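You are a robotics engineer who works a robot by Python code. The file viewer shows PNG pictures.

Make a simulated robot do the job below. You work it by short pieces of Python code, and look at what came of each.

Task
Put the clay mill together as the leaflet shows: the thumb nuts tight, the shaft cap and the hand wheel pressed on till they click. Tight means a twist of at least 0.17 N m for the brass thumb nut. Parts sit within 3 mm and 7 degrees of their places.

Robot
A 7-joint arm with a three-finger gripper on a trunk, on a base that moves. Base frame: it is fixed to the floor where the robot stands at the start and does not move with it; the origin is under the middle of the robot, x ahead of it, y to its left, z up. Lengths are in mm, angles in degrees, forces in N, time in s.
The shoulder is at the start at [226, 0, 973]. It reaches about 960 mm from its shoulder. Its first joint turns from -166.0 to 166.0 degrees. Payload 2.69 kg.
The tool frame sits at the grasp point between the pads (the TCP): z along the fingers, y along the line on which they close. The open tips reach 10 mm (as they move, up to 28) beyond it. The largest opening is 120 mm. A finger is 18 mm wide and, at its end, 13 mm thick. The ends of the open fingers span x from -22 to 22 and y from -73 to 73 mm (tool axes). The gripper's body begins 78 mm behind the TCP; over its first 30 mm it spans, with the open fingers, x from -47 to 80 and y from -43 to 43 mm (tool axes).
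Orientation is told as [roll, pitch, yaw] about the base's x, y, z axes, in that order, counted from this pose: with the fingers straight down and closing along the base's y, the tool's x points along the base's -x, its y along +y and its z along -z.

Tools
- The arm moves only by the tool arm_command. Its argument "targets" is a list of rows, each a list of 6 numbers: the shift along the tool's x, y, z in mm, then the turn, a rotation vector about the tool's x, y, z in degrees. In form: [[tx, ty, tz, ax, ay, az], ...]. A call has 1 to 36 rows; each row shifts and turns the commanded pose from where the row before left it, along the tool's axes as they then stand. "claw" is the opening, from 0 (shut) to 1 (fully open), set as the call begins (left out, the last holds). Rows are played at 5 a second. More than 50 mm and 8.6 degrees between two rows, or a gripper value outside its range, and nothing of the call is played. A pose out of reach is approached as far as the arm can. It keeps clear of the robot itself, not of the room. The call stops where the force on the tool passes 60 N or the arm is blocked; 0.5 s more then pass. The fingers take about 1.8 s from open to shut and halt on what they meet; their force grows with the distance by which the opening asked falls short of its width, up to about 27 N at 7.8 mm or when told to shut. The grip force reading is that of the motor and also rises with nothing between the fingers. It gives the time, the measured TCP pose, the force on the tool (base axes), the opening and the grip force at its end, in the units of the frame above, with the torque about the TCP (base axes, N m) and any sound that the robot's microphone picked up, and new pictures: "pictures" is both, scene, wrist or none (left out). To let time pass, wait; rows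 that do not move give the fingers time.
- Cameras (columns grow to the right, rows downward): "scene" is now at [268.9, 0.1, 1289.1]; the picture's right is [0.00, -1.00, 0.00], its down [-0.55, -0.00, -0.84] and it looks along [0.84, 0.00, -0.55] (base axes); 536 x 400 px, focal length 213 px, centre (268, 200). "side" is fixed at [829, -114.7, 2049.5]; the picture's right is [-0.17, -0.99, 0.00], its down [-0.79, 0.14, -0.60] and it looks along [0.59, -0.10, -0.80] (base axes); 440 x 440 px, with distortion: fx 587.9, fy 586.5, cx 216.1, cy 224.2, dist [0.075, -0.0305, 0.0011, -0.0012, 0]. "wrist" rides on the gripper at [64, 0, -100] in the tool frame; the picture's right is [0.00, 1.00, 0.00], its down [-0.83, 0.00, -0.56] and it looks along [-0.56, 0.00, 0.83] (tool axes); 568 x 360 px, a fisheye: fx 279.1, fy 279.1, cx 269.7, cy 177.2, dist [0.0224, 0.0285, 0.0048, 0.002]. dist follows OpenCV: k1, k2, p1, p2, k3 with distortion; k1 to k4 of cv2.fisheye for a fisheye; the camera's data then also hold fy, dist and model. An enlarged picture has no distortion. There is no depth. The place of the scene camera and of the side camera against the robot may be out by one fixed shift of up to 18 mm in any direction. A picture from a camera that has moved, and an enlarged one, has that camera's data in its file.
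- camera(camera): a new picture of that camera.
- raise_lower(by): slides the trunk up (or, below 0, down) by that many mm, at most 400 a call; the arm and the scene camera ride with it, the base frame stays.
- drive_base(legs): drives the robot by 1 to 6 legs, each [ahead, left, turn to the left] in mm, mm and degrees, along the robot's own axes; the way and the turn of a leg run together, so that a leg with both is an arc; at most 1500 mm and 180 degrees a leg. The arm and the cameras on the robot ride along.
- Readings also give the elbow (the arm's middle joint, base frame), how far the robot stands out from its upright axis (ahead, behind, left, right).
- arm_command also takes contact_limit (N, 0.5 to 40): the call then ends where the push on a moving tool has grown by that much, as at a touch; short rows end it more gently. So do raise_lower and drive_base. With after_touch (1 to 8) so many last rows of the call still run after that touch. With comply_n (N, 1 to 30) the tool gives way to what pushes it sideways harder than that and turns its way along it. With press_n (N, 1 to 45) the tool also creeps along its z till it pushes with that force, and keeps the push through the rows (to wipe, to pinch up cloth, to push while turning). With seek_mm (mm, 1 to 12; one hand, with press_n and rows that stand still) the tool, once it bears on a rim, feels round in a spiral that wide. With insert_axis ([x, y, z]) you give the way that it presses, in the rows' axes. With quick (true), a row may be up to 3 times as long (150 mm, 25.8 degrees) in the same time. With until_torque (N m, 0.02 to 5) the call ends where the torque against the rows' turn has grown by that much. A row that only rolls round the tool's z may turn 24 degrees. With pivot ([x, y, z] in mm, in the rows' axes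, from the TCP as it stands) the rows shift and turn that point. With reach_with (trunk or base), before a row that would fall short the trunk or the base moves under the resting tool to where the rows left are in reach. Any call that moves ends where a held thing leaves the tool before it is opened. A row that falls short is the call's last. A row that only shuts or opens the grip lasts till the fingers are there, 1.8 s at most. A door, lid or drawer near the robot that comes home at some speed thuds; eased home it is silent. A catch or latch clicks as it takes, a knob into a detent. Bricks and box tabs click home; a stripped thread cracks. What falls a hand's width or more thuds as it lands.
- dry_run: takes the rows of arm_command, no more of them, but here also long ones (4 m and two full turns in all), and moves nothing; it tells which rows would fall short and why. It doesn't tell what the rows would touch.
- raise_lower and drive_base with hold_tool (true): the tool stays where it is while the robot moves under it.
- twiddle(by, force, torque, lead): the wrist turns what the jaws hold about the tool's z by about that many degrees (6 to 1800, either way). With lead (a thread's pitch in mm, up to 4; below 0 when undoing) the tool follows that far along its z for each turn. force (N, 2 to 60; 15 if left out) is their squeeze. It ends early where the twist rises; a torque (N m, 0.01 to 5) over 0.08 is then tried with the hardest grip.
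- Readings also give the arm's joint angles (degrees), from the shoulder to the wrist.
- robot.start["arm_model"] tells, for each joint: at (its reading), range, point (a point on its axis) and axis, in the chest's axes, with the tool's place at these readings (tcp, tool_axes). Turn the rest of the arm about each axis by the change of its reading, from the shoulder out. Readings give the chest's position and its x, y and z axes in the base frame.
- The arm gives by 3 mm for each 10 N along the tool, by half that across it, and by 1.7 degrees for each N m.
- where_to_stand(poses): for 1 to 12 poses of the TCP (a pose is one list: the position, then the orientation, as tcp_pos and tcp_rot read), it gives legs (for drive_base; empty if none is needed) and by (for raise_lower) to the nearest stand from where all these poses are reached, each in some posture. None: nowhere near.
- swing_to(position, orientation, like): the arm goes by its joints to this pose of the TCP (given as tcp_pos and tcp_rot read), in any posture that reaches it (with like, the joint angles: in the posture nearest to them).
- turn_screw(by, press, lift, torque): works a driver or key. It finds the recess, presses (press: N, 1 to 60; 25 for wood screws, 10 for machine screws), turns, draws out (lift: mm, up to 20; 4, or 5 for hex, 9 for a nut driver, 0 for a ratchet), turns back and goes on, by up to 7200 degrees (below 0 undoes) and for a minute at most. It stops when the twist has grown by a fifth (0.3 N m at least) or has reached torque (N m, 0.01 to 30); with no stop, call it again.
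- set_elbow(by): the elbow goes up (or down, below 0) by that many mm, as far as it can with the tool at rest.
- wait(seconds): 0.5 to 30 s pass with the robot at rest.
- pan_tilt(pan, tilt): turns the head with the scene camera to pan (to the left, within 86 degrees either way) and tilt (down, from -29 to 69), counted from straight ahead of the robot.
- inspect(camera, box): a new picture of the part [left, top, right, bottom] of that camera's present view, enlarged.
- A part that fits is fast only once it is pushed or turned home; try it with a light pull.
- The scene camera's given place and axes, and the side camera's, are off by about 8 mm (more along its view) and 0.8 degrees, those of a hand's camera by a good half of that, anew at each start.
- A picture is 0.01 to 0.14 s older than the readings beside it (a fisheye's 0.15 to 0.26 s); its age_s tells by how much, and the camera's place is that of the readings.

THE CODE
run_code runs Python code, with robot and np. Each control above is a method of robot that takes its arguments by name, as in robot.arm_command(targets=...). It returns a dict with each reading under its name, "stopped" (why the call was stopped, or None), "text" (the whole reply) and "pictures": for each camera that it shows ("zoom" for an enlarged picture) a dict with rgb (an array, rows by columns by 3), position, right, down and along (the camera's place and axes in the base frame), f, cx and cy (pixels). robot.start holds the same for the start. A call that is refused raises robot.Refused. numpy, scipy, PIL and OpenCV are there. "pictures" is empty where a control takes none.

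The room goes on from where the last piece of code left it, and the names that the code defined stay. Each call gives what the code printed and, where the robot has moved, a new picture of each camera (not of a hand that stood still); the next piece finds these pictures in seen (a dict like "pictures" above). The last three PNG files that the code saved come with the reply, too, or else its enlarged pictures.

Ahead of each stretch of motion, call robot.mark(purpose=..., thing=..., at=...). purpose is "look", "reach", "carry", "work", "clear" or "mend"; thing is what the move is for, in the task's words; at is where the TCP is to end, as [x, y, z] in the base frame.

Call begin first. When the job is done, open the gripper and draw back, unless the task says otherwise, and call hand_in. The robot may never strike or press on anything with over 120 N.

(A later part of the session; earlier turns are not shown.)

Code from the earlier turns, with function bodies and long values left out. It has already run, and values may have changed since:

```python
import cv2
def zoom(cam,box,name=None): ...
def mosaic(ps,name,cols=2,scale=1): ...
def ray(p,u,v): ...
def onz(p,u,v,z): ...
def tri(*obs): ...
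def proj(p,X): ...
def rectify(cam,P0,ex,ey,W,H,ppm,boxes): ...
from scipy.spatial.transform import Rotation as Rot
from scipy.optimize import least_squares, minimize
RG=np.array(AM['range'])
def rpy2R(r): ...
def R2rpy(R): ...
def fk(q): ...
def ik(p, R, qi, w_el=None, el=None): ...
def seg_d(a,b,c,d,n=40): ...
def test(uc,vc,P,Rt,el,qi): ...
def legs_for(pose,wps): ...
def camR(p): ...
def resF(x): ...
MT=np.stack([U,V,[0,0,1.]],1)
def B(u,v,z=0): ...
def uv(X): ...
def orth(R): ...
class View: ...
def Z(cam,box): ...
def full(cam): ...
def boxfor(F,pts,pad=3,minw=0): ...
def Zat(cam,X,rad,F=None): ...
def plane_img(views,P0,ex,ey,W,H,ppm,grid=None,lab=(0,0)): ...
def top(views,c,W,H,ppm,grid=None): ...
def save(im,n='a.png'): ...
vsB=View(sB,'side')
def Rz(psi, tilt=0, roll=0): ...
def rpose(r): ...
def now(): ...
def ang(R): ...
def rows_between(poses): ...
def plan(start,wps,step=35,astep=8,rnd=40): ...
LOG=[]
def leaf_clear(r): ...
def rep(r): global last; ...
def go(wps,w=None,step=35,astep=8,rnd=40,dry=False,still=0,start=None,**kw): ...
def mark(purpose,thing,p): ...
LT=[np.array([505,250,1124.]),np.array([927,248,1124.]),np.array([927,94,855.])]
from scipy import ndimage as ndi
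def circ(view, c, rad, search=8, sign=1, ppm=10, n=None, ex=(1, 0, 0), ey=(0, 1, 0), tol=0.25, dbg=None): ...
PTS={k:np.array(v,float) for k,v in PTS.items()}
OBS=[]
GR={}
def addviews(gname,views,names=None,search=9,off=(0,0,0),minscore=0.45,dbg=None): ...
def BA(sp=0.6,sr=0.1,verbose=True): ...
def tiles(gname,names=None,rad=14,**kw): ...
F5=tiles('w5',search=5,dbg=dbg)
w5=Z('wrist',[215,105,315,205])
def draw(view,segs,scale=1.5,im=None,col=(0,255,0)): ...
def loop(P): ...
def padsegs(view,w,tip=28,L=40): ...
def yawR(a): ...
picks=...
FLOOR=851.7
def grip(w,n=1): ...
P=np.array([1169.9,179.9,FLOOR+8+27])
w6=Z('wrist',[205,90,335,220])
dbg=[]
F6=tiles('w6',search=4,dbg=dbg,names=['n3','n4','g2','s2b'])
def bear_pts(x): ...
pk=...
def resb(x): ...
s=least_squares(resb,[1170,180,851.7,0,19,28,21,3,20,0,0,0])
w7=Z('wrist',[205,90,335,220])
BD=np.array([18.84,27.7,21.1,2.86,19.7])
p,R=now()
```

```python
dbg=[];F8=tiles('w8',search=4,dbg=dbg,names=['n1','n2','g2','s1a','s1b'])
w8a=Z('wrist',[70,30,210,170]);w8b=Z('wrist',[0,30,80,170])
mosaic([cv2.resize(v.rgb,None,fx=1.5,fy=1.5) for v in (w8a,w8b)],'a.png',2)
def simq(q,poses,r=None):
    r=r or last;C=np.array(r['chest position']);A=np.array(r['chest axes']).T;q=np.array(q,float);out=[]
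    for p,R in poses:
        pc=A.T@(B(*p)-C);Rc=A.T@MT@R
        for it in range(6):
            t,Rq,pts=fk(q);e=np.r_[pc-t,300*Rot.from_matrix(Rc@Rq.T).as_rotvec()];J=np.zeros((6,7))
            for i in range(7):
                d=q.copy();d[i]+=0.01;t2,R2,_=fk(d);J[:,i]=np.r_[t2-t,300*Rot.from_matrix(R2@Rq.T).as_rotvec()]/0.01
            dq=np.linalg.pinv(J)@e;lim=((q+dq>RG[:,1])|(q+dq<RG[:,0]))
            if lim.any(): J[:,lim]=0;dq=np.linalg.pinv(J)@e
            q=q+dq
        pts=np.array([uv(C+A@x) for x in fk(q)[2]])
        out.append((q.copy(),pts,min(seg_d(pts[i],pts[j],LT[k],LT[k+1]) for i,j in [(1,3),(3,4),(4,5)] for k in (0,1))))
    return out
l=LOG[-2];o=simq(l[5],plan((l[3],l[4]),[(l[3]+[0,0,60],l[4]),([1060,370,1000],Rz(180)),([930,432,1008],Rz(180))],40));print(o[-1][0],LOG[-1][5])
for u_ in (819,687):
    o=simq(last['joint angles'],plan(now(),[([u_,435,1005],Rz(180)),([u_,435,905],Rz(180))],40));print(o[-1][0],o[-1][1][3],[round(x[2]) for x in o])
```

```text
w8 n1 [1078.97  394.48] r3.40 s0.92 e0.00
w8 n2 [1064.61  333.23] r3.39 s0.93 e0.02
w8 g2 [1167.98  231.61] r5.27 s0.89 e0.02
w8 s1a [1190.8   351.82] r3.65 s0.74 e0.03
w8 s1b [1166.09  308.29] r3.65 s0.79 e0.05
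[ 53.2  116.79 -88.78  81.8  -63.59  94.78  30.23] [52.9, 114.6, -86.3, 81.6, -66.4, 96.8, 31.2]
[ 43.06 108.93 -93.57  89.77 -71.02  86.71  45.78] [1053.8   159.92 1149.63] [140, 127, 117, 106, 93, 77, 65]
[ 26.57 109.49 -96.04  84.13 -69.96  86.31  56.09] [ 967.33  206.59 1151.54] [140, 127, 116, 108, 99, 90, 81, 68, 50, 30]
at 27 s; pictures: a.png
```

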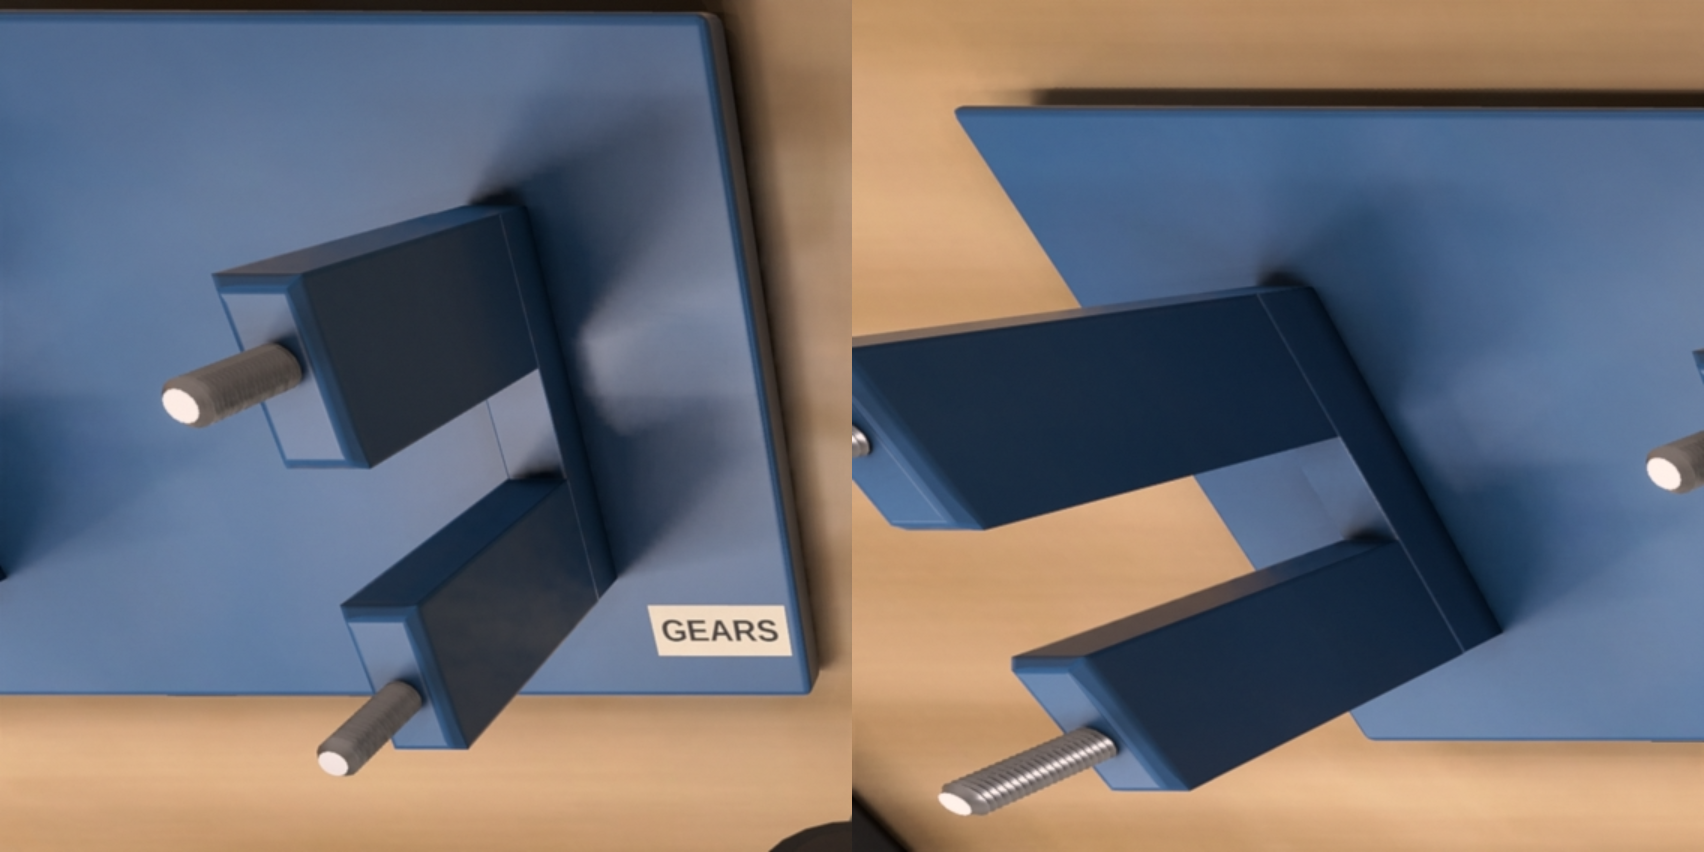

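```python
GR['w8']+= [w8a,w8b]
OBS+=[('w8',w8a,'tRB',np.array([181,406])/1.5),('w8',w8a,'tRF',np.array([333,763])/1.5),('w8',w8b,'tLF',np.array([955-852,802])/1.5)]
BA()
# mill model: x=[u,v,yaw,halfspan,halfthick,inner,outer,zbase,zsill,zchamf,zstud,studv]
def mpt(x,side,a,b,lev):
    bb={1:x[5],2:x[6],3:x[11]}[abs(b)]*np.sign(b)
    return np.r_[x[:2],0]+yawR(x[2])@np.array([side*x[3]+a*x[4],bb,x[7+lev]])
mk=[(w8a,q,(1,)+c) for q,c in [((213,274),(-1,2,2)),((301,273),(1,2,2)),((370,467),(1,1,2)),((286,467),(-1,1,2)),((341,605),(-1,-1,2)),((419,605),(1,-1,2)),((469,749),(1,-2,2)),((395,748),(-1,-2,2)),((538,368),(1,1,1)),((566,478),(1,-1,1)),((598,600),(1,-2,1)),((502,207),(1,2,1)),((508,478),(-1,-1,1)),((524,207),(1,2,0)),((616,579),(1,-2,0)),((181,406),(0,3,3)),((333,763),(0,-3,3))]]
mk+=[(w8b,(q[0]-852,q[1]),(-1,)+c) for q,c in [((986,528),(1,1,2)),((1013,657),(-1,-1,2)),((1087,657),(1,-1,2)),((1191,790),(1,-2,2)),((1338,436),(1,1,1)),((1396,540),(1,-1,1)),((1464,652),(1,-2,1)),((1258,292),(1,2,1)),((1311,288),(1,2,0)),((1501,632),(1,-2,0)),((955,802),(0,-3,3))]]
def resm(x): return np.r_[np.concatenate([v.proj(mpt(x,*c))[0]-np.array(q)/1.5 for v,q,c in mk]),np.concatenate([(mpt(x,s_,0,b,3)-PTS[k])/0.3 for k,s_,b in [('tRB',1,3),('tRF',1,-3),('tLB',-1,3),('tLF',-1,-3)]])]
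s=least_squares(resm,[753,435,0,66,6,10.5,35,862,872,935,957,25]);MILL=s.x;print(MILL,s.fun.round(1))
for q in [(718,12),(812,694)]: print(w8a.onz(q[0]/1.5,q[1]/1.5,MILL[7]-1))
print(w8b.onz((955-852)/1.5,108/1.5,MILL[7]-1))
r=robot.set_elbow(by=45);rep(r)
```

```text
wrist [ 2.14  0.06 -1.42] [-0.74 -0.02 -0.02] sd [0.57 0.55 2.99] [0.08 0.11 0.12]
side [  1.38   9.28 -15.45] [-0.1  -0.41 -0.08] sd [2.71 3.18 4.21] [0.12 0.13 0.12]
scene [ 5.5   9.76 -8.74] [-0.29  0.27 -0.29] sd [1.79 1.8  3.44] [0.18 0.18 0.18]
s4 [ 0.01  0.02 -0.02] [-0.01 -0.01 -0.  ]
w3 [0.4  0.17 0.7 ] [ 0.05 -0.07 -0.14]
w4 [-0.56  0.19 -0.34] [0.03 0.09 0.4 ]
w5 [-0.39  0.18  0.15] [-0.01  0.02  0.09]
w6 [ 0.43 -0.46 -0.11] [-0.02 -0.   -0.19]
w8 [ 0.08 -0.16 -0.27] [-0.06 -0.07 -0.01]
{'g1': [1073.8, 263.2, 862.3], 'g2': [1169.3, 229.9, 862.3], 'n1': [1079.7, 393.9, 863.4], 'n2': [1065.4, 332.5, 863.4], 'n3': [1166.1, 138.9, 863.4], 'n4': [1167.8, 70.6, 863.4], 's1a': [1191.9, 350.9, 858.3], 's1b': [1167.2, 307.2, 858.3], 's2a': [1222.4, 148.4, 858.3], 's2b': [1270.5, 133.9, 858.3], 'tLB': [687.3, 460.6, 957.0], 'tLF': [687.2, 411.1, 957.0], 'tRB': [819.4, 461.1, 957.0], 'tRF': [819.5, 410.9, 957.0]}
rms 0.2717515137097191 [('w4', 's1b', [1.0, 0.3]), ('w3', 'tRB', [0.0, 0.9]), ('w6', 'g2', [0.9, 0.2]), ('d4', 'g1', [-0.2, -0.6])]
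[753.27 436.23   0.02  66.24   5.94  10.58  36.16 859.71 870.95 933.56 957.04  24.99] [-0.2 -1.3  1.1 -0.5 -0.1 -0.4  1.  -0.5 -0.4 -0.7 -1.1 -0.7 -1.2 -0.5  0.6  0.2  0.4 -0.5  0.8  1.2  0.1  1.  -1.6  4.7 -0.6  1.1  0.8 -0.3  0.1
  1.5  0.4 -1.  -0.6 -1.4 -0.3  0.2  0.3 -0.6 -1.1 -0.6 -0.8  0.1  1.1  0.3  2.3  0.6  0.1  1.2  0.1  1.5  0.4 -0.4  0.6  2.1 -0.8 -0.1  0.5  0.6
  0.1  0.1  1.1  0.  -0.9  2.1  0.  -0.4  0.2  0.1]
[865.94 501.82 858.71]
[864.1  372.24 858.71]
[644.71 501.27 858.71]
t28 cam [ 932.13  432.59 1006.52] [179.72   0.07  -0.25] tcp-cam [-1.67  0.67  1.88] F [-0.03  0.22  0.1 ] T [ 0.02 -0.02 -0.01] w 19.2 g 16.5
    q [52.7, 123.8, -97.1, 81.7, -55.8, 88.8, 26.6] elbow [1064.  100. 1232.] leaf 149 trunk 1.0 stop: None []
at 28 s; pictures: scene, wrist, side
```

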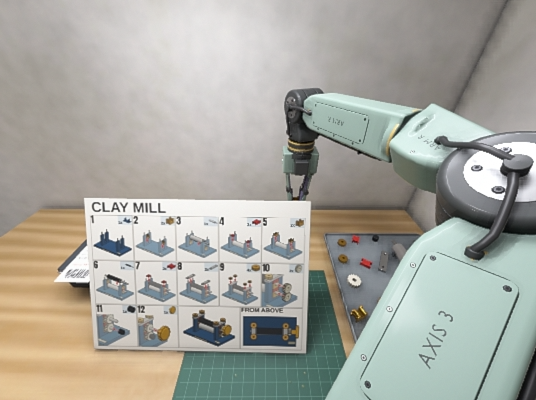

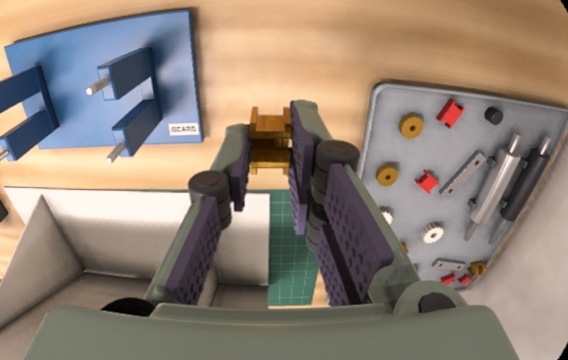

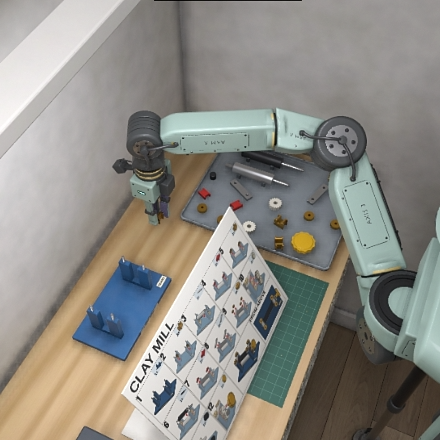

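```python
def edgefit(views,segf,x0,sig,srch=(1.0,0.6,0.35),n=8,dpf=None,verbose=True):
    # segf(x)-> list of segments (per view: segf(x,view)); search ranges in mm; sig: prior sd
    views=views if isinstance(views,list) else [views];x0=np.array(x0,float);x=x0.copy();sig=np.array(sig,float)
    G=[ndi.gaussian_filter(v.rgb.astype(float),(1,1,0)) for v in views];ts=np.linspace(0.12,0.88,n)
    def samp(x,v):
        S=np.array(segf(x,v),float);P=(S[:,0,None]+ts[None,:,None]*(S[:,1]-S[:,0])[:,None]).reshape(-1,3);D=np.repeat(S[:,1]-S[:,0],n,0)
        return P,D
    def pj(x,v,P): return v.proj(P,dp=dpf(x) if dpf else None)
    for sr in srch:
        M=[]
        for v,g in zip(views,G):
            P,D=samp(x,v);q=pj(x,v,P);d=pj(x,v,P+0.01*D)-q;d/=np.linalg.norm(d,axis=1)[:,None];nr=np.c_[-d[:,1],d[:,0]]
            t,R=v.pose();sc=v.f/np.maximum((P-t)@R[:,2],10);o=np.linspace(-1,1,41)[None]*np.maximum(sr*sc,2)[:,None]
            def prof(sh): return np.stack([sum(ndi.map_coordinates(g[...,c],[q[:,1,None]+(o+sh)*nr[:,1,None]+k*d[:,1,None],q[:,0,None]+(o+sh)*nr[:,0,None]+k*d[:,0,None]],order=1,mode='nearest') for k in (-2,0,2))/3 for c in range(3)],-1)
            gr=np.linalg.norm(prof(0.75)-prof(-0.75),axis=-1);sco=np.sqrt(gr)*np.exp(-0.35*np.linspace(-1,1,41)**2)[None]
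            pk_=np.zeros_like(gr,bool);pk_[:,1:-1]=(gr[:,1:-1]>=gr[:,2:])&(gr[:,1:-1]>=gr[:,:-2]);sco[~pk_]=0
            j=sco.argmax(1);i=np.arange(len(q));h,w=v.rgb.shape[:2]
            ok=(sco[i,j]>1.3)&(q[:,0]>3)&(q[:,0]<w-3)&(q[:,1]>3)&(q[:,1]<h-3)
            M.append((q+o[i,j][:,None]*nr,nr,ok,sc))
        def res(x):
            return np.r_[np.concatenate([(((pj(x,v,samp(x,v)[0])-m[0])*m[1]).sum(1)/m[3])[m[2]]/0.1 for v,m in zip(views,M)]),(x-x0)/sig]
        s=least_squares(res,x,loss='cauchy',f_scale=1.5,x_scale=sig);x=s.x
    e=s.fun[:-len(x)]*0.1
    if verbose: print('edgefit n%d med %.2f inl %.2f'%(len(e),np.median(abs(e)),np.mean(abs(e)<0.2)))
    return x
def bear_segs(D=None):
    T,L,H,fl_,bd=BD if D is None else D;S=[]
    # camera on +b side
    for s in (1,-1):
        o,i=s*T/2,s*(T/2-fl_)
        S+=[((o,L/2,0),(i,L/2,0)),((o,L/2,0),(o,L/2,H)),((i,L/2,0),(i,L/2,H)),((o,-L/2,H),(i,-L/2,H)),((i,-L/2,H),(i,-bd/2,H)),((i,L/2,H),(i,bd/2,H)),((o,L/2,H),(i,L/2,H))]
    S+=[((-T/2+fl_,bd/2,0),(T/2-fl_,bd/2,0)),((-T/2+fl_,-bd/2,H),(T/2-fl_,-bd/2,H)),((-T/2+fl_,bd/2,H),(T/2-fl_,bd/2,H))]
    return np.array(S,float)
RPT=np.array([[0,1,0],[1,0,0],[0,0,-1.]])  # part axes (a,b,c) in the tool frame when the camera is on +b
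def inhand(view,segs,t0,R0_=RPT,sig=(2,1,2,0.04,0.03,0.02),srch=(1.5,0.8,0.4),show=None):
    p,R=view.tool()
    def pose(x): return np.array(t0)+x[:3],Rot.from_rotvec(x[3:]).as_matrix()@R0_
    def sf(x,v): t,Rp=pose(x);return p+(t+segs@Rp.T)@R.T
    x=edgefit(view,sf,np.zeros(6),sig,srch);t,Rp=pose(x);print('in hand',t,np.degrees(x[3:]))
    if show: save(draw(view,sf(x,view)),show)
    return t,Rp
print(Rz(180).T)
wh=Z('wrist',[225,90,315,190])
HT,HR=inhand(wh,bear_segs(),[2,0,35],show='a.png')
def toolfor(P,Rp,HT,HR):
    R=Rp@HR.T;return np.array(P)-R@HT,R
SL={1:np.array([819.5,436.2]),-1:np.array([687.1,436.1])}
p,R=toolfor([*SL[1],943],np.eye(3),HT,HR);print(p,ang(R))
```

```text
[[-0.  1.  0.]
 [ 1.  0.  0.]
 [ 0.  0. -1.]]
edgefit n120 med 0.07 inl 0.85
in hand [ 1.64  0.35 36.03] [-0.12 -0.23  0.39]
[819.24 434.41 979.02] [179.61   0.23   0.12]
at 28 s; pictures: a.png
```

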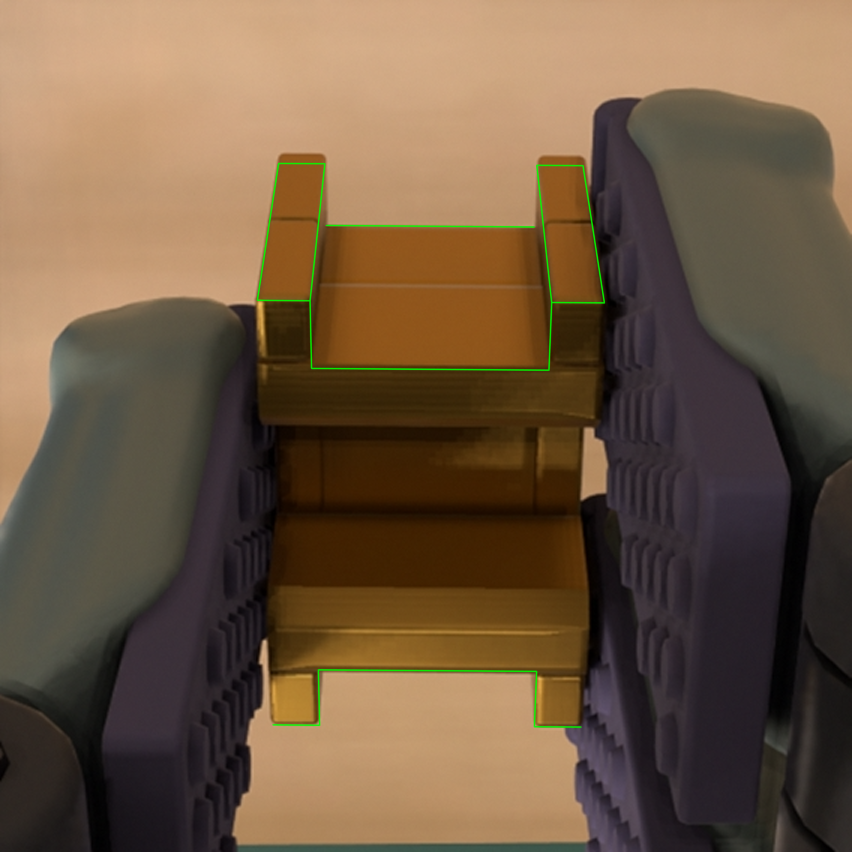

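```python
BS=np.delete(bear_segs(),14,0)
HT,HR=inhand(wh,BS,[2,0,35],sig=(2,1,2,0.02,0.01,0.02))
p,R=toolfor([*SL[1],943],np.eye(3),HT,HR)
mark('carry','brass bearing',p)
go([(p+[0,0,30],R),(p,R)],step=28,rnd=15,still=1)
def mill_segs(side,top=True):
    x=MILL;S=[]
    for b in (1,-1):
        c=[mpt(x,side,a,b*k,2) for a,k in [(-1,1),(1,1),(1,2),(-1,2)]];S+=loop(c)
        S+=[(q,q-[0,0,x[9]-x[8]]) for q in c]
        t=mpt(x,side,0,3*b,3);S+=loop([t+[2*np.cos(a),2*np.sin(a),0] for a in np.linspace(0,2*np.pi,12,endpoint=False)])
    return S
wz=Z('wrist',[195,10,345,240]);wf=Z('wrist',[0,0,190,200])
mosaic([draw(wz,mill_segs(1)),draw(wf,mill_segs(-1))],'a.png',2)
```

```text
edgefit n127 med 0.06 inl 0.76
in hand [ 2.84  0.54 34.7 ] [-0.57  1.11  0.2 ]
t30 cam [816.84 437.25 980.29] [180.19  -0.95   0.76] tcp-cam [-2.56 -0.02  0.61] F [-0.44 -0.42  1.  ] T [-0.01 -0.03  0.  ] w 19.2 g 15.8
    q [41.8, 112.1, -87.3, 83.7, -67.2, 94.9, 44.1] elbow [1044.  159. 1174.] leaf 92 trunk 1.0 stop: None ["joints allow a turn about the tool's z of: [130.0, -220.0]"]
at 30 s; pictures: scene, wrist, side, a.png
```

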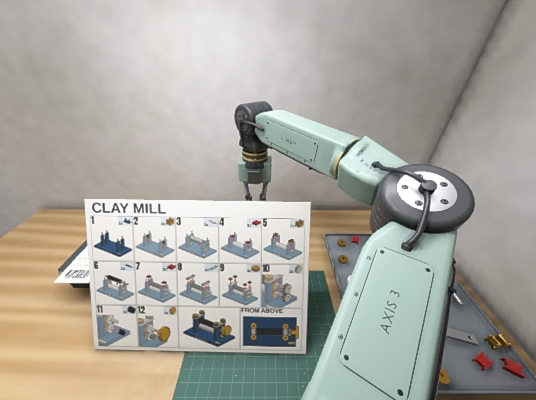

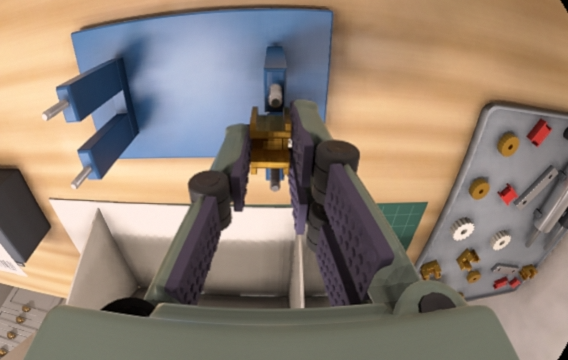

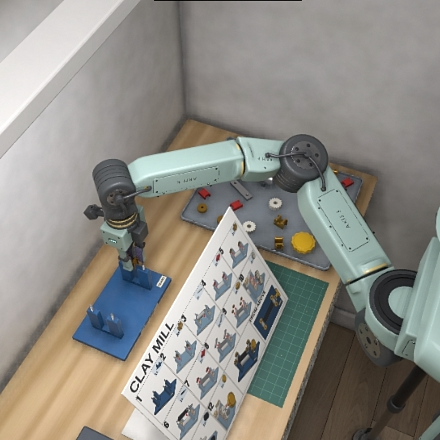

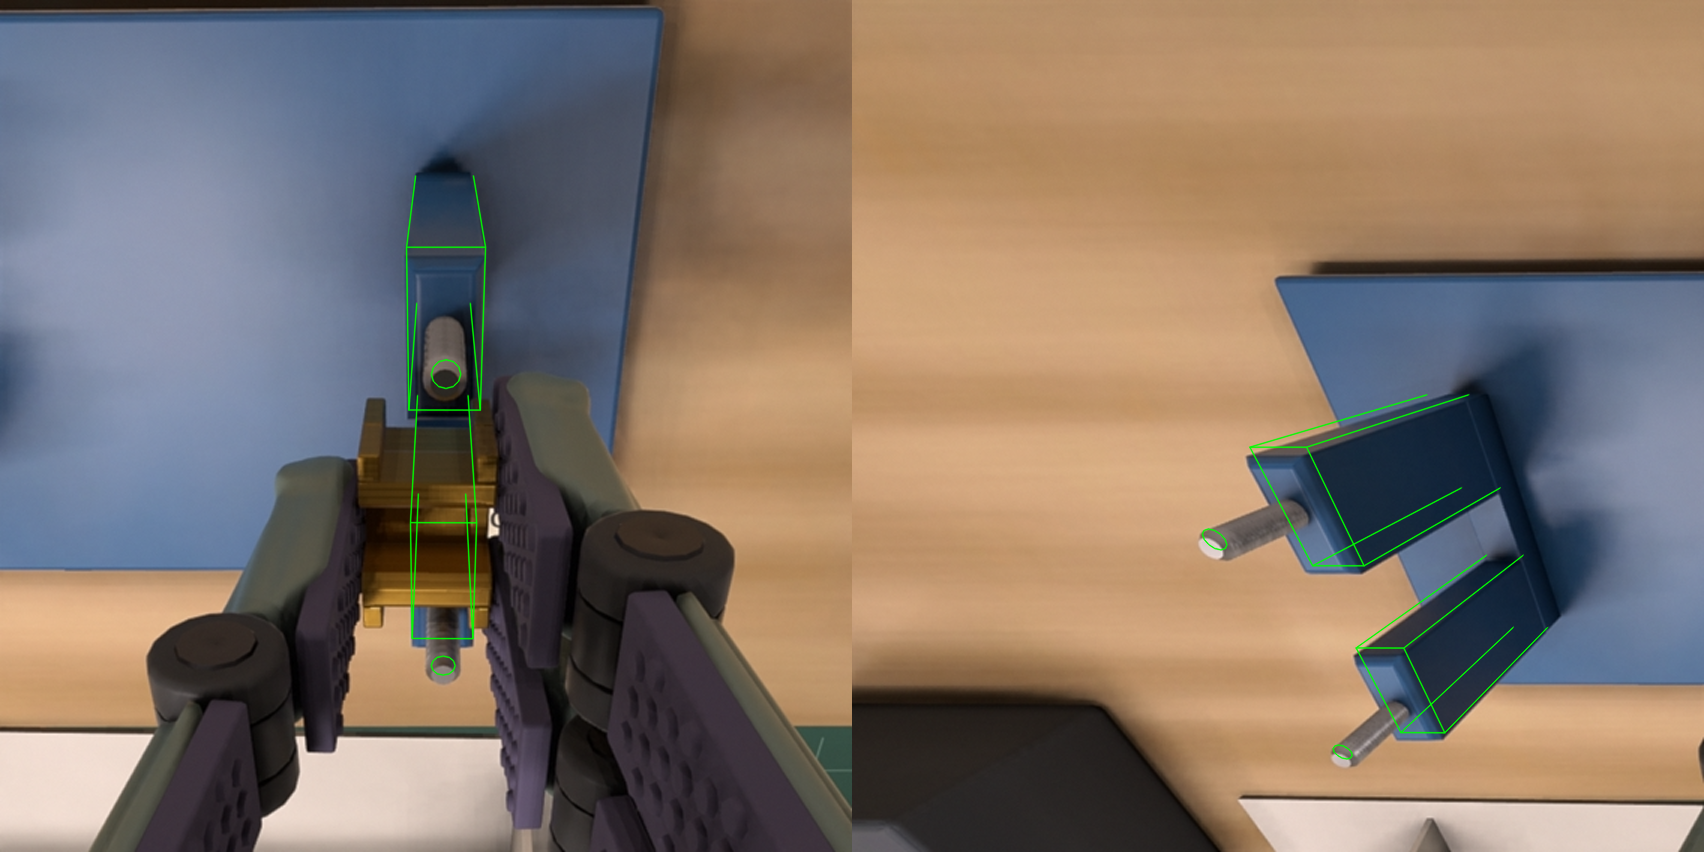

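```python
def stud_loop(side,b,r=2.0,n=10): 
    t=mpt(MILL,side,0,3*b,3);return loop([t+[r*np.cos(a),r*np.sin(a),0] for a in np.linspace(0,2*np.pi,n,endpoint=False)])
def visible(view,segs,occ):
    return segs
def locate(vs,segs,srch=(2.5,1.2,0.5,0.3),sig=(1,1,1,0.006,0.006,0.006),n=6):
    # pose error of the hand camera against the mill; vs: views, segs: list per view
    d={id(v):np.array(s,float) for v,s in zip(vs,segs)}
    x=edgefit(vs,lambda x,v:d[id(v)],np.zeros(6),sig,srch,n=n,dpf=lambda x:x)
    for v in vs: v.dp=x.copy()
    print('dp',x[:3],np.degrees(x[3:]));return x
def seg(side,c1,c2): return (mpt(MILL,side,*c1),mpt(MILL,side,*c2))
def near180(side):
    return [seg(side,(-1,2,2),(1,2,2)),seg(side,(-1,2,2),(-1,1,2)),seg(side,(1,2,2),(1,1,2)),seg(side,(-1,2,2),(-1,2,1)),seg(side,(1,2,2),(1,2,1)),seg(side,(-1,2,0),(1,2,0))]+stud_loop(side,1)+stud_loop(side,-1)
def far180(side):
    a=-side # face that is seen
    return [seg(side,(a,1,2),(a,1,1)),seg(side,(a,-2,2),(a,-2,1)),seg(side,(-a,-1,2),(-a,-1,1)),seg(side,(-a,2,2),(-a,2,1)),seg(side,(a,1,1),(a,-1,1)),seg(side,(a,1,2),(-a,1,2)),seg(side,(a,-2,2),(-a,-2,2)),seg(side,(a,-1,2),(a,-1,1))]+stud_loop(side,1)+stud_loop(side,-1)
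mark('carry','brass bearing',[819.5,434.5,906])
r=robot.set_elbow(by=55);rep(r)
def Zpts(pts,F=None,pad=8): 
    F=F or full('wrist');return Z('wrist',boxfor(F,np.array(pts).reshape(-1,3),pad,60))
def look180(side,name='a.png'):
    sn,sf=near180(side),far180(-side);F=full('wrist');vn,vf=Zpts(sn,F),Zpts(sf,F)
    x=locate([vn,vf],[sn,sf]);mosaic([draw(vn,sn),draw(vf,sf)],name,2);return vn
vn=look180(1)
wh=Z('wrist',[225,90,315,190]);p_,R_=wh.tool()
x=edgefit(wh,lambda x,v:p_+(x[:3]+np.delete(bear_segs([BD[0],x[5],x[4],BD[3],BD[4]]),14,0)@(yawR(x[3])@RPT).T)@R_.T,[1.8,0.4,35.5,0.3,21.5,27.7],[1,1,1,1,1,0.3],(1.2,0.8,0.4));print(x)
save(draw(wh,p_+(x[:3]+bear_segs([BD[0],x[5],x[4],BD[3],BD[4]])@(yawR(x[3])@RPT).T)@R_.T),'b.png')
```

```text
t31 cam [816.55 437.44 980.11] [180.18  -0.98   0.71] tcp-cam [-2.57  0.07  0.59] F [ 0.36 -1.08  0.2 ] T [-0.02 -0.02 -0.01] w 19.2 g 16.4
    q [40.8, 123.8, -100.8, 83.6, -54.0, 84.9, 38.3] elbow [1018.  137. 1230.] leaf 116 trunk 1.0 stop: None []
edgefit n319 med 0.05 inl 0.95
dp [-0.13  0.21 -0.78] [ 0.17 -0.05 -0.17]
edgefit n128 med 0.05 inl 0.94
[ 2.2   0.41 36.63  0.64 22.63 27.46]
at 31 s; pictures: scene, wrist, side, a.png, b.png
```

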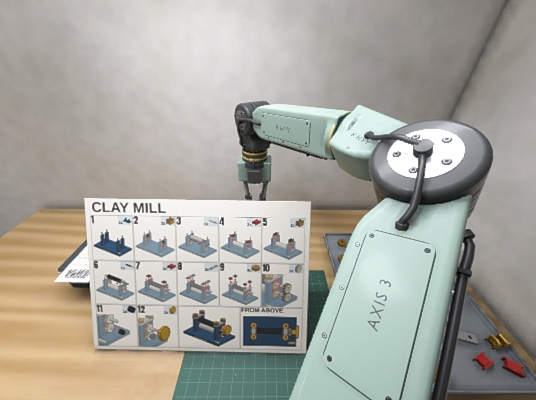

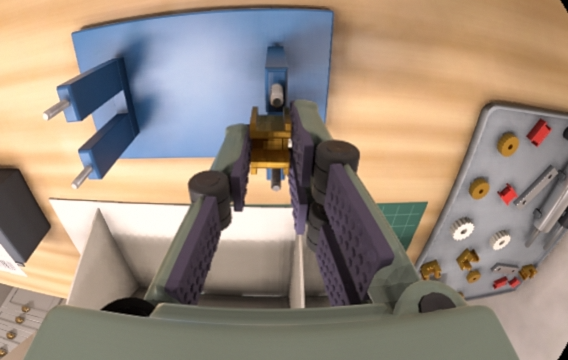

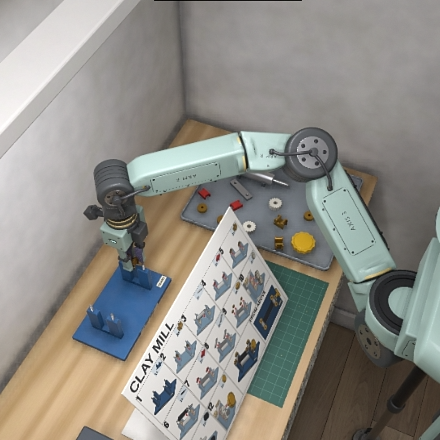

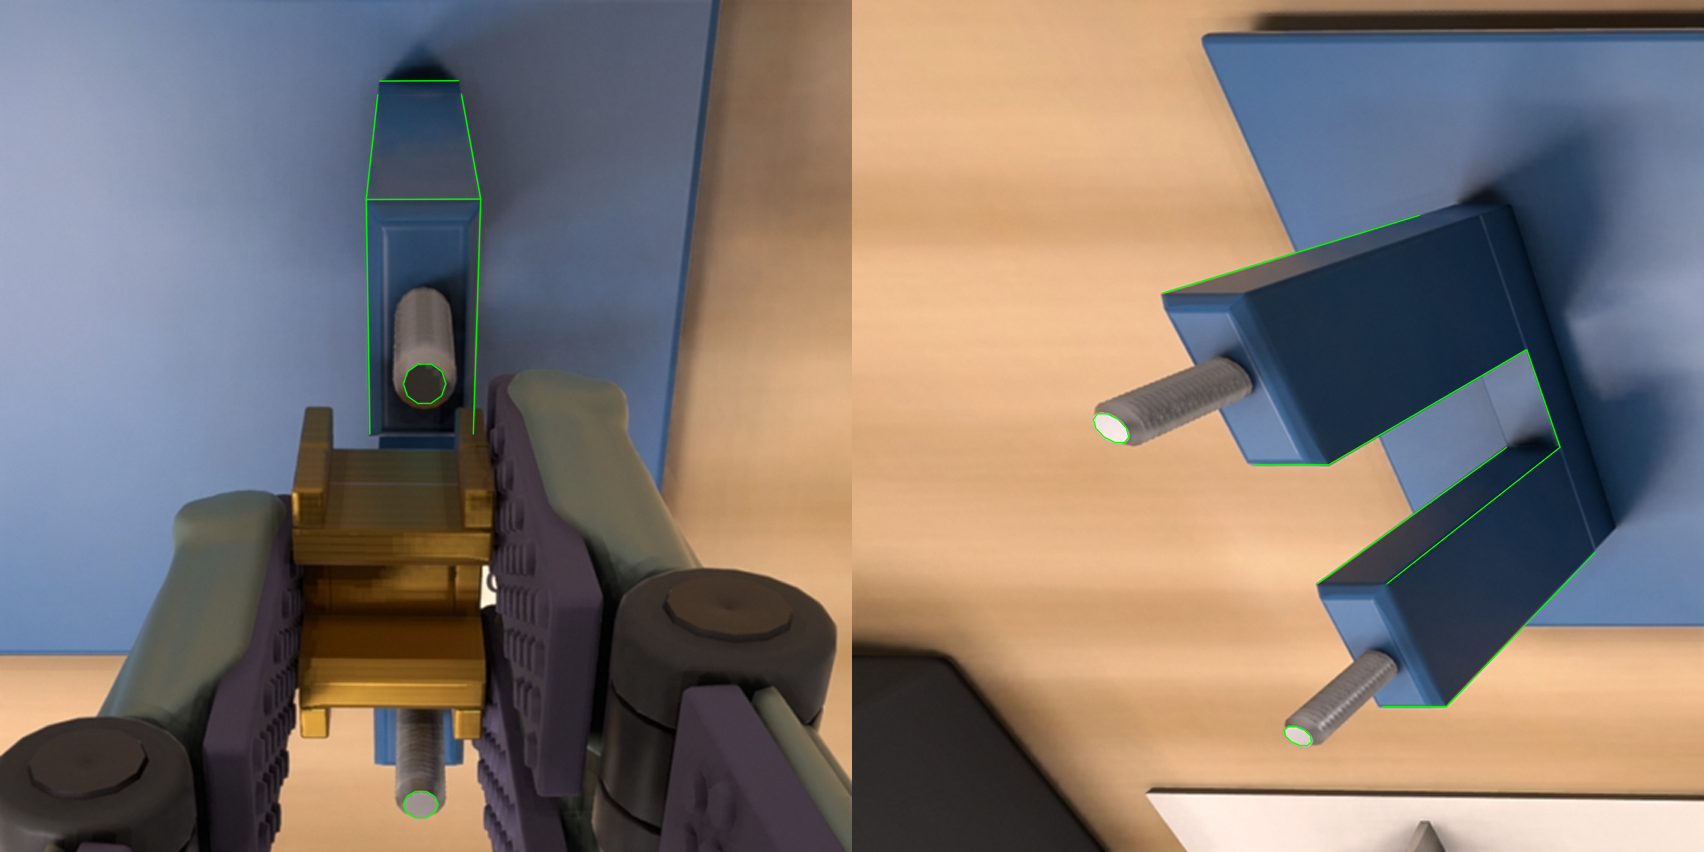

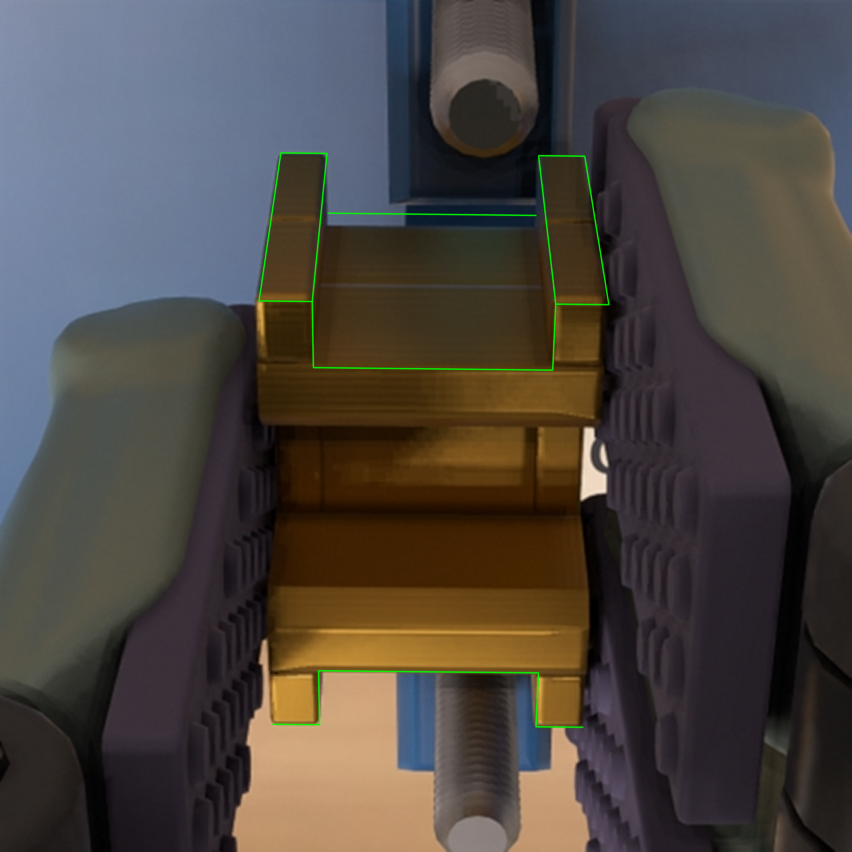

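```python
BD[2]=22.0;BS=np.delete(bear_segs(),14,0)
HT=np.array([2.1,0.3,36.0]);HR=yawR(0.4)@RPT
st=vn.tool();print('bearing now',st[0]+st[1]@HT)
p1,R=toolfor([*SL[1],940],np.eye(3),HT,HR);p2,_=toolfor([*SL[1],928],np.eye(3),HT,HR)
rows=rows_between([st,(p1,R),(p2,R)])
r=robot.arm_command(targets=rows,contact_limit=6);rep(r)
vn=look180(1);st=vn.tool();print('bearing now',st[0]+st[1]@HT)
```

```text
bearing now [816.21 439.53 943.12]
t32 cam [820.26 433.94 964.68] [179.37  -0.16   0.14] tcp-cam [-2.32 -0.76  0.72] F [ 0.7   3.47 -0.6 ] T [0.09 0.   0.  ] w 19.2 g 15.9
    q [42.5, 120.9, -98.4, 86.6, -58.2, 84.5, 40.1] elbow [1028.  142. 1217.] leaf 105 trunk 1.0 stop: None ["joints allow a turn about the tool's z of: [130.0, -220.0]"]
edgefit n321 med 0.05 inl 0.93
dp [-0.37 -0.05  0.92] [-0.07  0.07 -0.25]
bearing now [819.64 435.74 929.66]
at 32 s; pictures: scene, wrist, side, a.png
```

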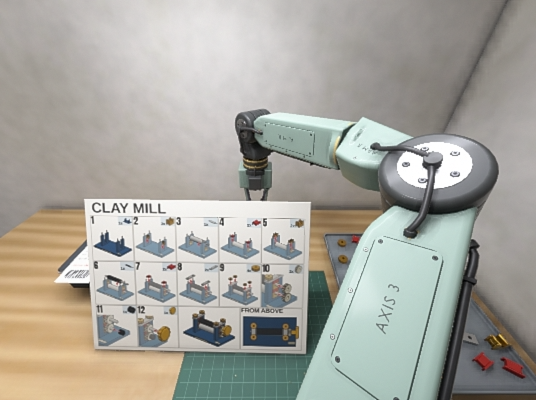

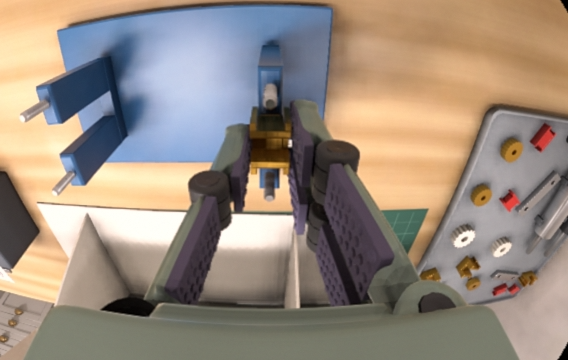

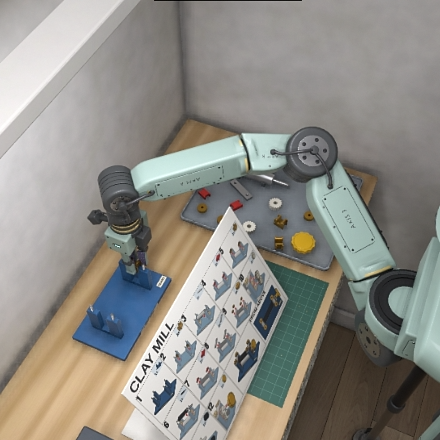

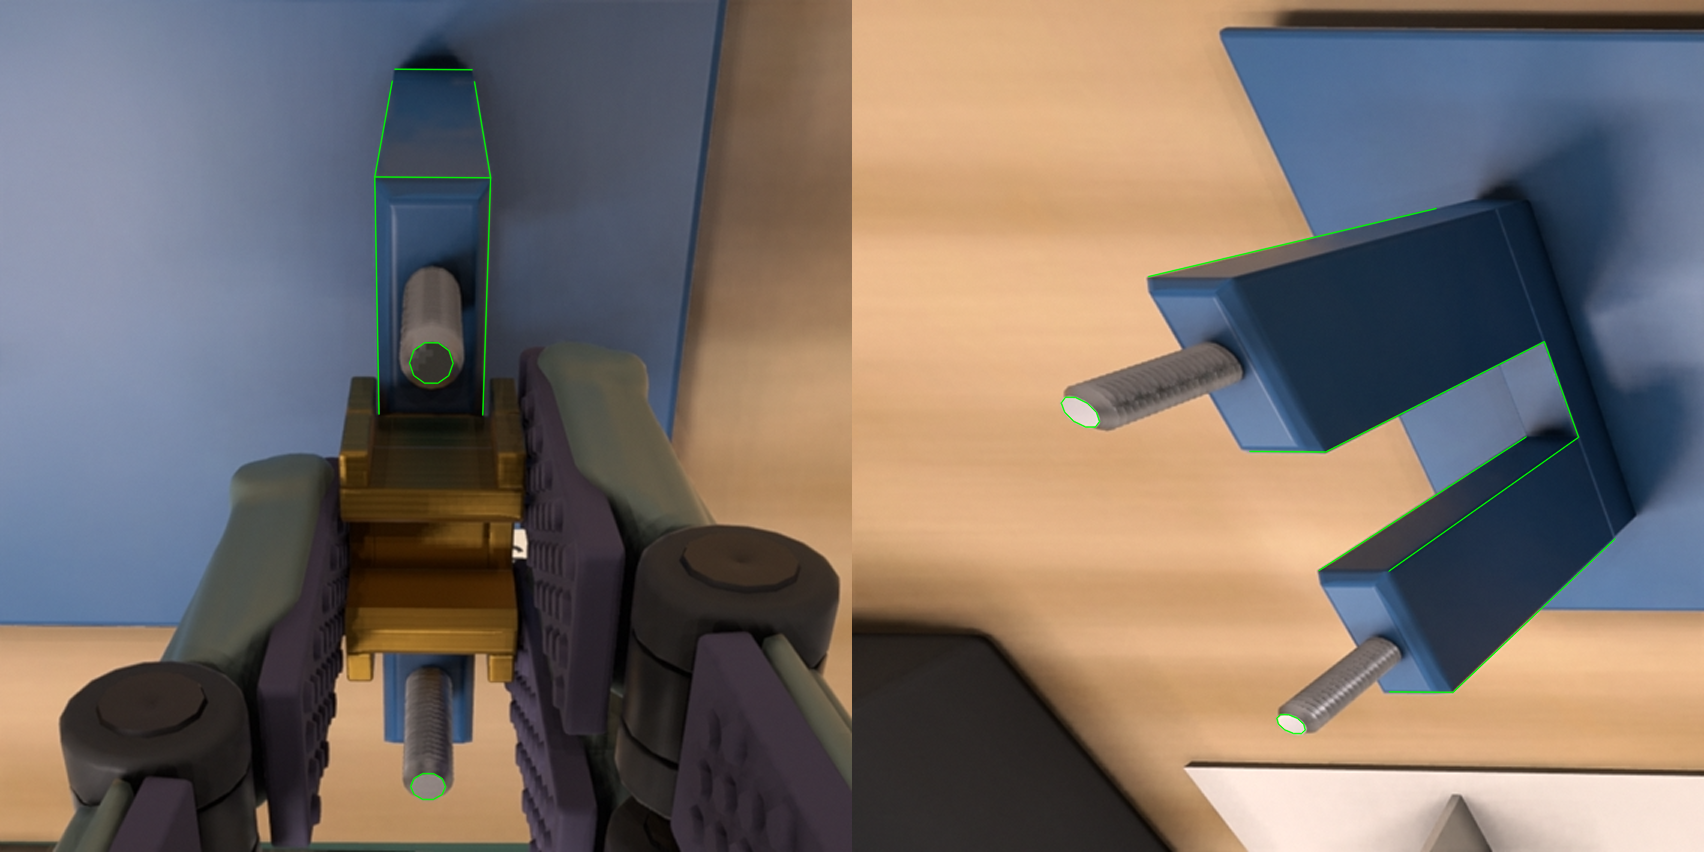

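```python
def rel(ds,R=None,**kw):
    R=now()[1] if R is None else R
    r=robot.arm_command(targets=[[float(x) for x in np.r_[R.T@np.array(d,float),0,0,0]] for d in ds],**kw);rep(r);return r
rel([[0,0.8,-12],[0,0,-49]],R=st[1],contact_limit=6)
vn=look180(1);st=vn.tool();print('bearing now',st[0]+st[1]@HT)
```

```text
t35 cam [820.99 432.99 908.41] [179.46  -0.27   0.16] tcp-cam [-1.19  0.1   2.09] F [0.45 3.66 1.2 ] T [ 0.08 -0.05  0.01] w 19.2 g 15.4
    q [43.3, 111.2, -95.0, 89.9, -68.4, 85.4, 44.7] elbow [1047.  157. 1161.] leaf 67 trunk 2.0 stop: stopped in row 2: the force on the tool changed by as much as was asked; the commanded pose now lies on the row's line, as far along as the tool got ["joints allow a turn about the tool's z of: [130.0, -220.0]", "stopped in row 2: the force on the tool changed by as much as was asked; the commanded pose now lies on the row's line, as far along as the tool got"]
edgefit n196 med 0.10 inl 0.75
dp [-2.21  3.37  0.85] [-0.74 -0.95  0.22]
bearing now [821.45 436.56 874.09]
at 35 s; pictures: scene, wrist, side, a.png
```

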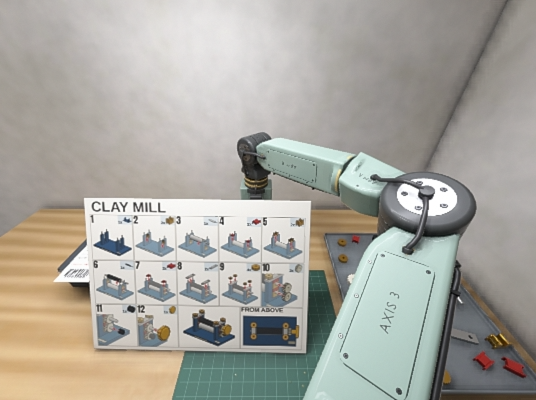

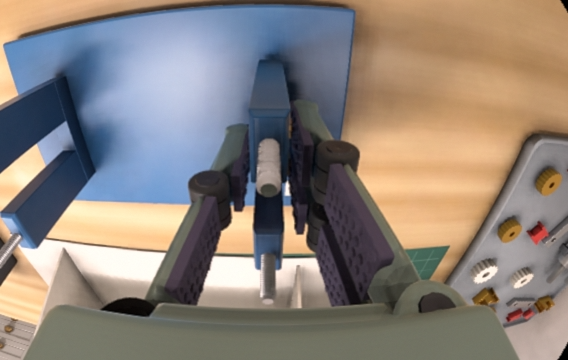

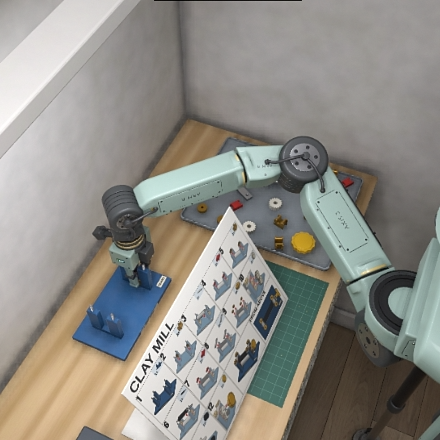

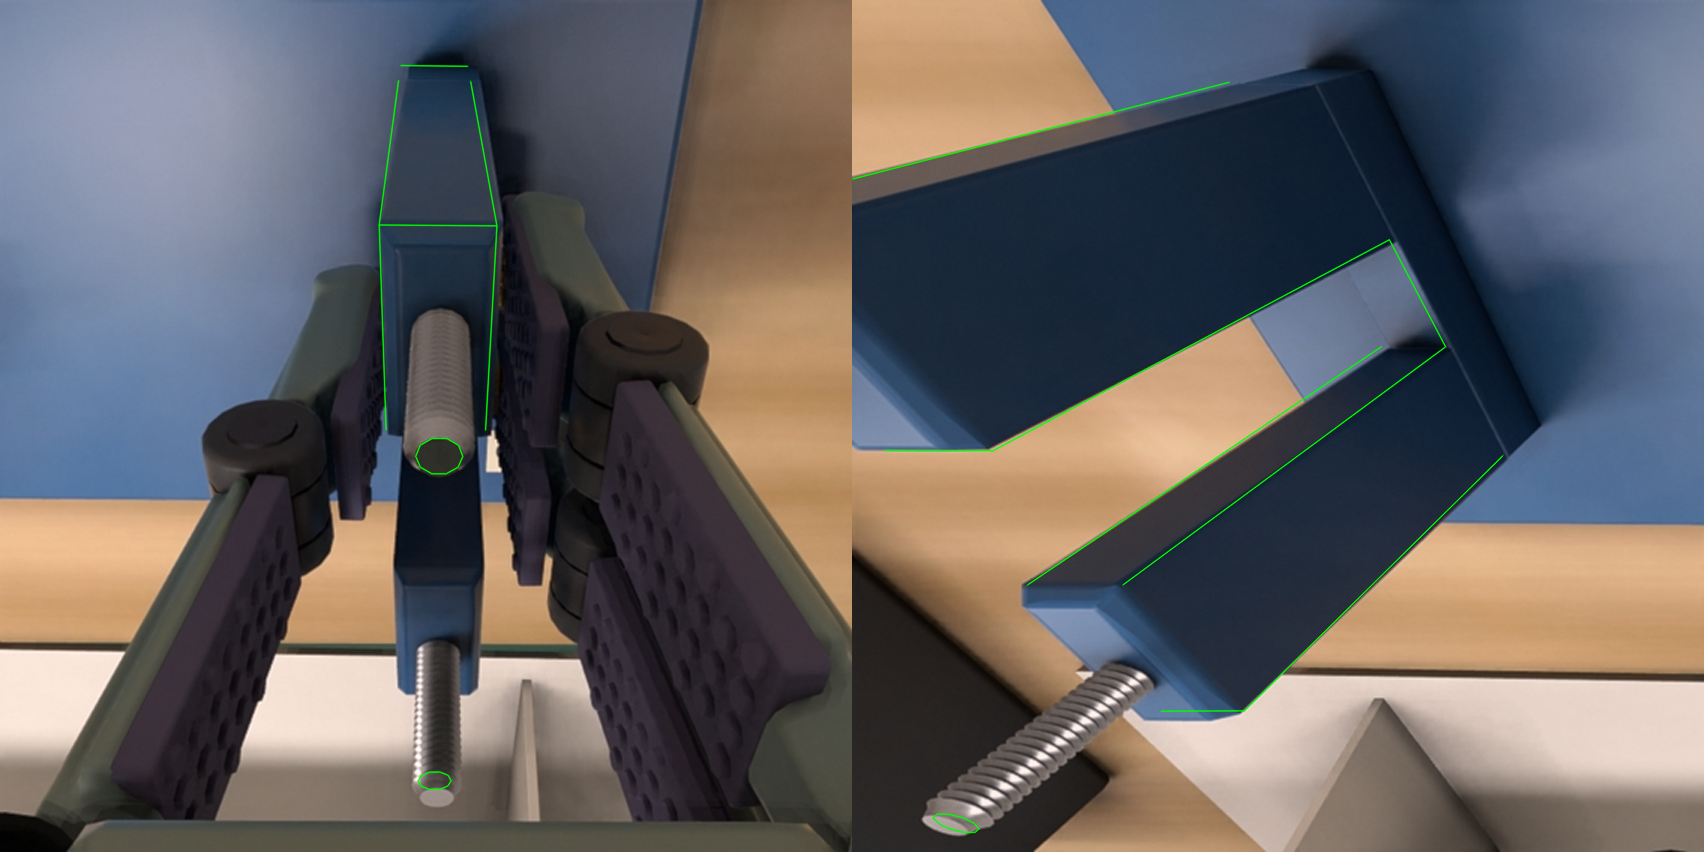

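```python
def swivel(q):
    pts=fk(q)[2];S,E,W=pts[1],pts[3],pts[5];n=(W-S)/np.linalg.norm(W-S);e=E-S-n*((E-S)@n);up=np.array([0,0,1.])-n*n[2];up/=np.linalg.norm(up)
    return np.degrees(np.arctan2(np.cross(up,e)@n,up@e))
for i,l in enumerate(LOG):
    pr=simq(LOG[i-1][5],plan(LOG[i-1][3:5],[(l[3],l[4])],30))[-1][0] if i else l[5]
    print(l[3].round(0),l[5],'sw %.1f'%swivel(l[5]),'minnorm j2 %.1f sw %.1f'%(pr[1],swivel(pr)))
sB2=Z('side',[70,295,144,369])
a=cv2.cvtColor(sB2.rgb,cv2.COLOR_RGB2GRAY).astype(np.float32);b=cv2.cvtColor(vsB.rgb,cv2.COLOR_RGB2GRAY).astype(np.float32)
print(cv2.phaseCorrelate(a[150:],b[150:]))
mosaic([sB2.rgb,vsB.rgb,cv2.absdiff(sB2.rgb,vsB.rgb)*2],'a.png',3)
sn,sf=near180(1),far180(-1);F=full('wrist');vn,vf=Zpts(sn,F),Zpts(sf,F)
mosaic([draw(vn,sn),draw(vf,sf)],'b.png',2)
```

```text
[1032.  339. 1060.] [74.0, 117.1, -76.2, 91.2, -62.2, 101.9, -61.1] sw 78.4 minnorm j2 117.1 sw 78.4
[1129.  257. 1000.] [93.1, 111.4, -76.5, 102.3, -66.1, 97.6, -11.3] sw 80.7 minnorm j2 118.9 sw 71.0
[1169.  178.  887.] [107.5, 105.2, -85.9, 115.5, -74.2, 87.1, 7.9] sw 79.1 minnorm j2 105.3 sw 79.2
[1169.  178.  887.] [107.4, 105.2, -85.9, 115.5, -74.3, 87.1, 7.9] sw 79.1 minnorm j2 105.3 sw 79.1
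[ 932.  433. 1007.] [52.9, 114.6, -86.3, 81.6, -66.4, 96.8, 31.2] sw 75.9 minnorm j2 116.2 sw 73.5
[ 932.  433. 1007.] [52.7, 123.8, -97.1, 81.7, -55.8, 88.8, 26.6] sw 61.8 minnorm j2 114.6 sw 76.0
[817. 437. 980.] [41.8, 112.1, -87.3, 83.7, -67.2, 94.9, 44.1] sw 76.7 minnorm j2 122.8 sw 60.9
[817. 437. 980.] [40.8, 123.8, -100.8, 83.6, -54.0, 84.9, 38.3] sw 59.2 minnorm j2 112.2 sw 76.8
[820. 434. 965.] [42.5, 120.9, -98.4, 86.6, -58.2, 84.5, 40.1] sw 62.4 minnorm j2 123.5 sw 58.8
[821. 433. 908.] [43.3, 111.2, -95.0, 89.9, -68.4, 85.4, 44.7] sw 71.4 minnorm j2 117.5 sw 62.4
((-0.0041112474110605035, -0.004933562106543832), 0.9624496428878219)
at 35 s; pictures: a.png, b.png
```

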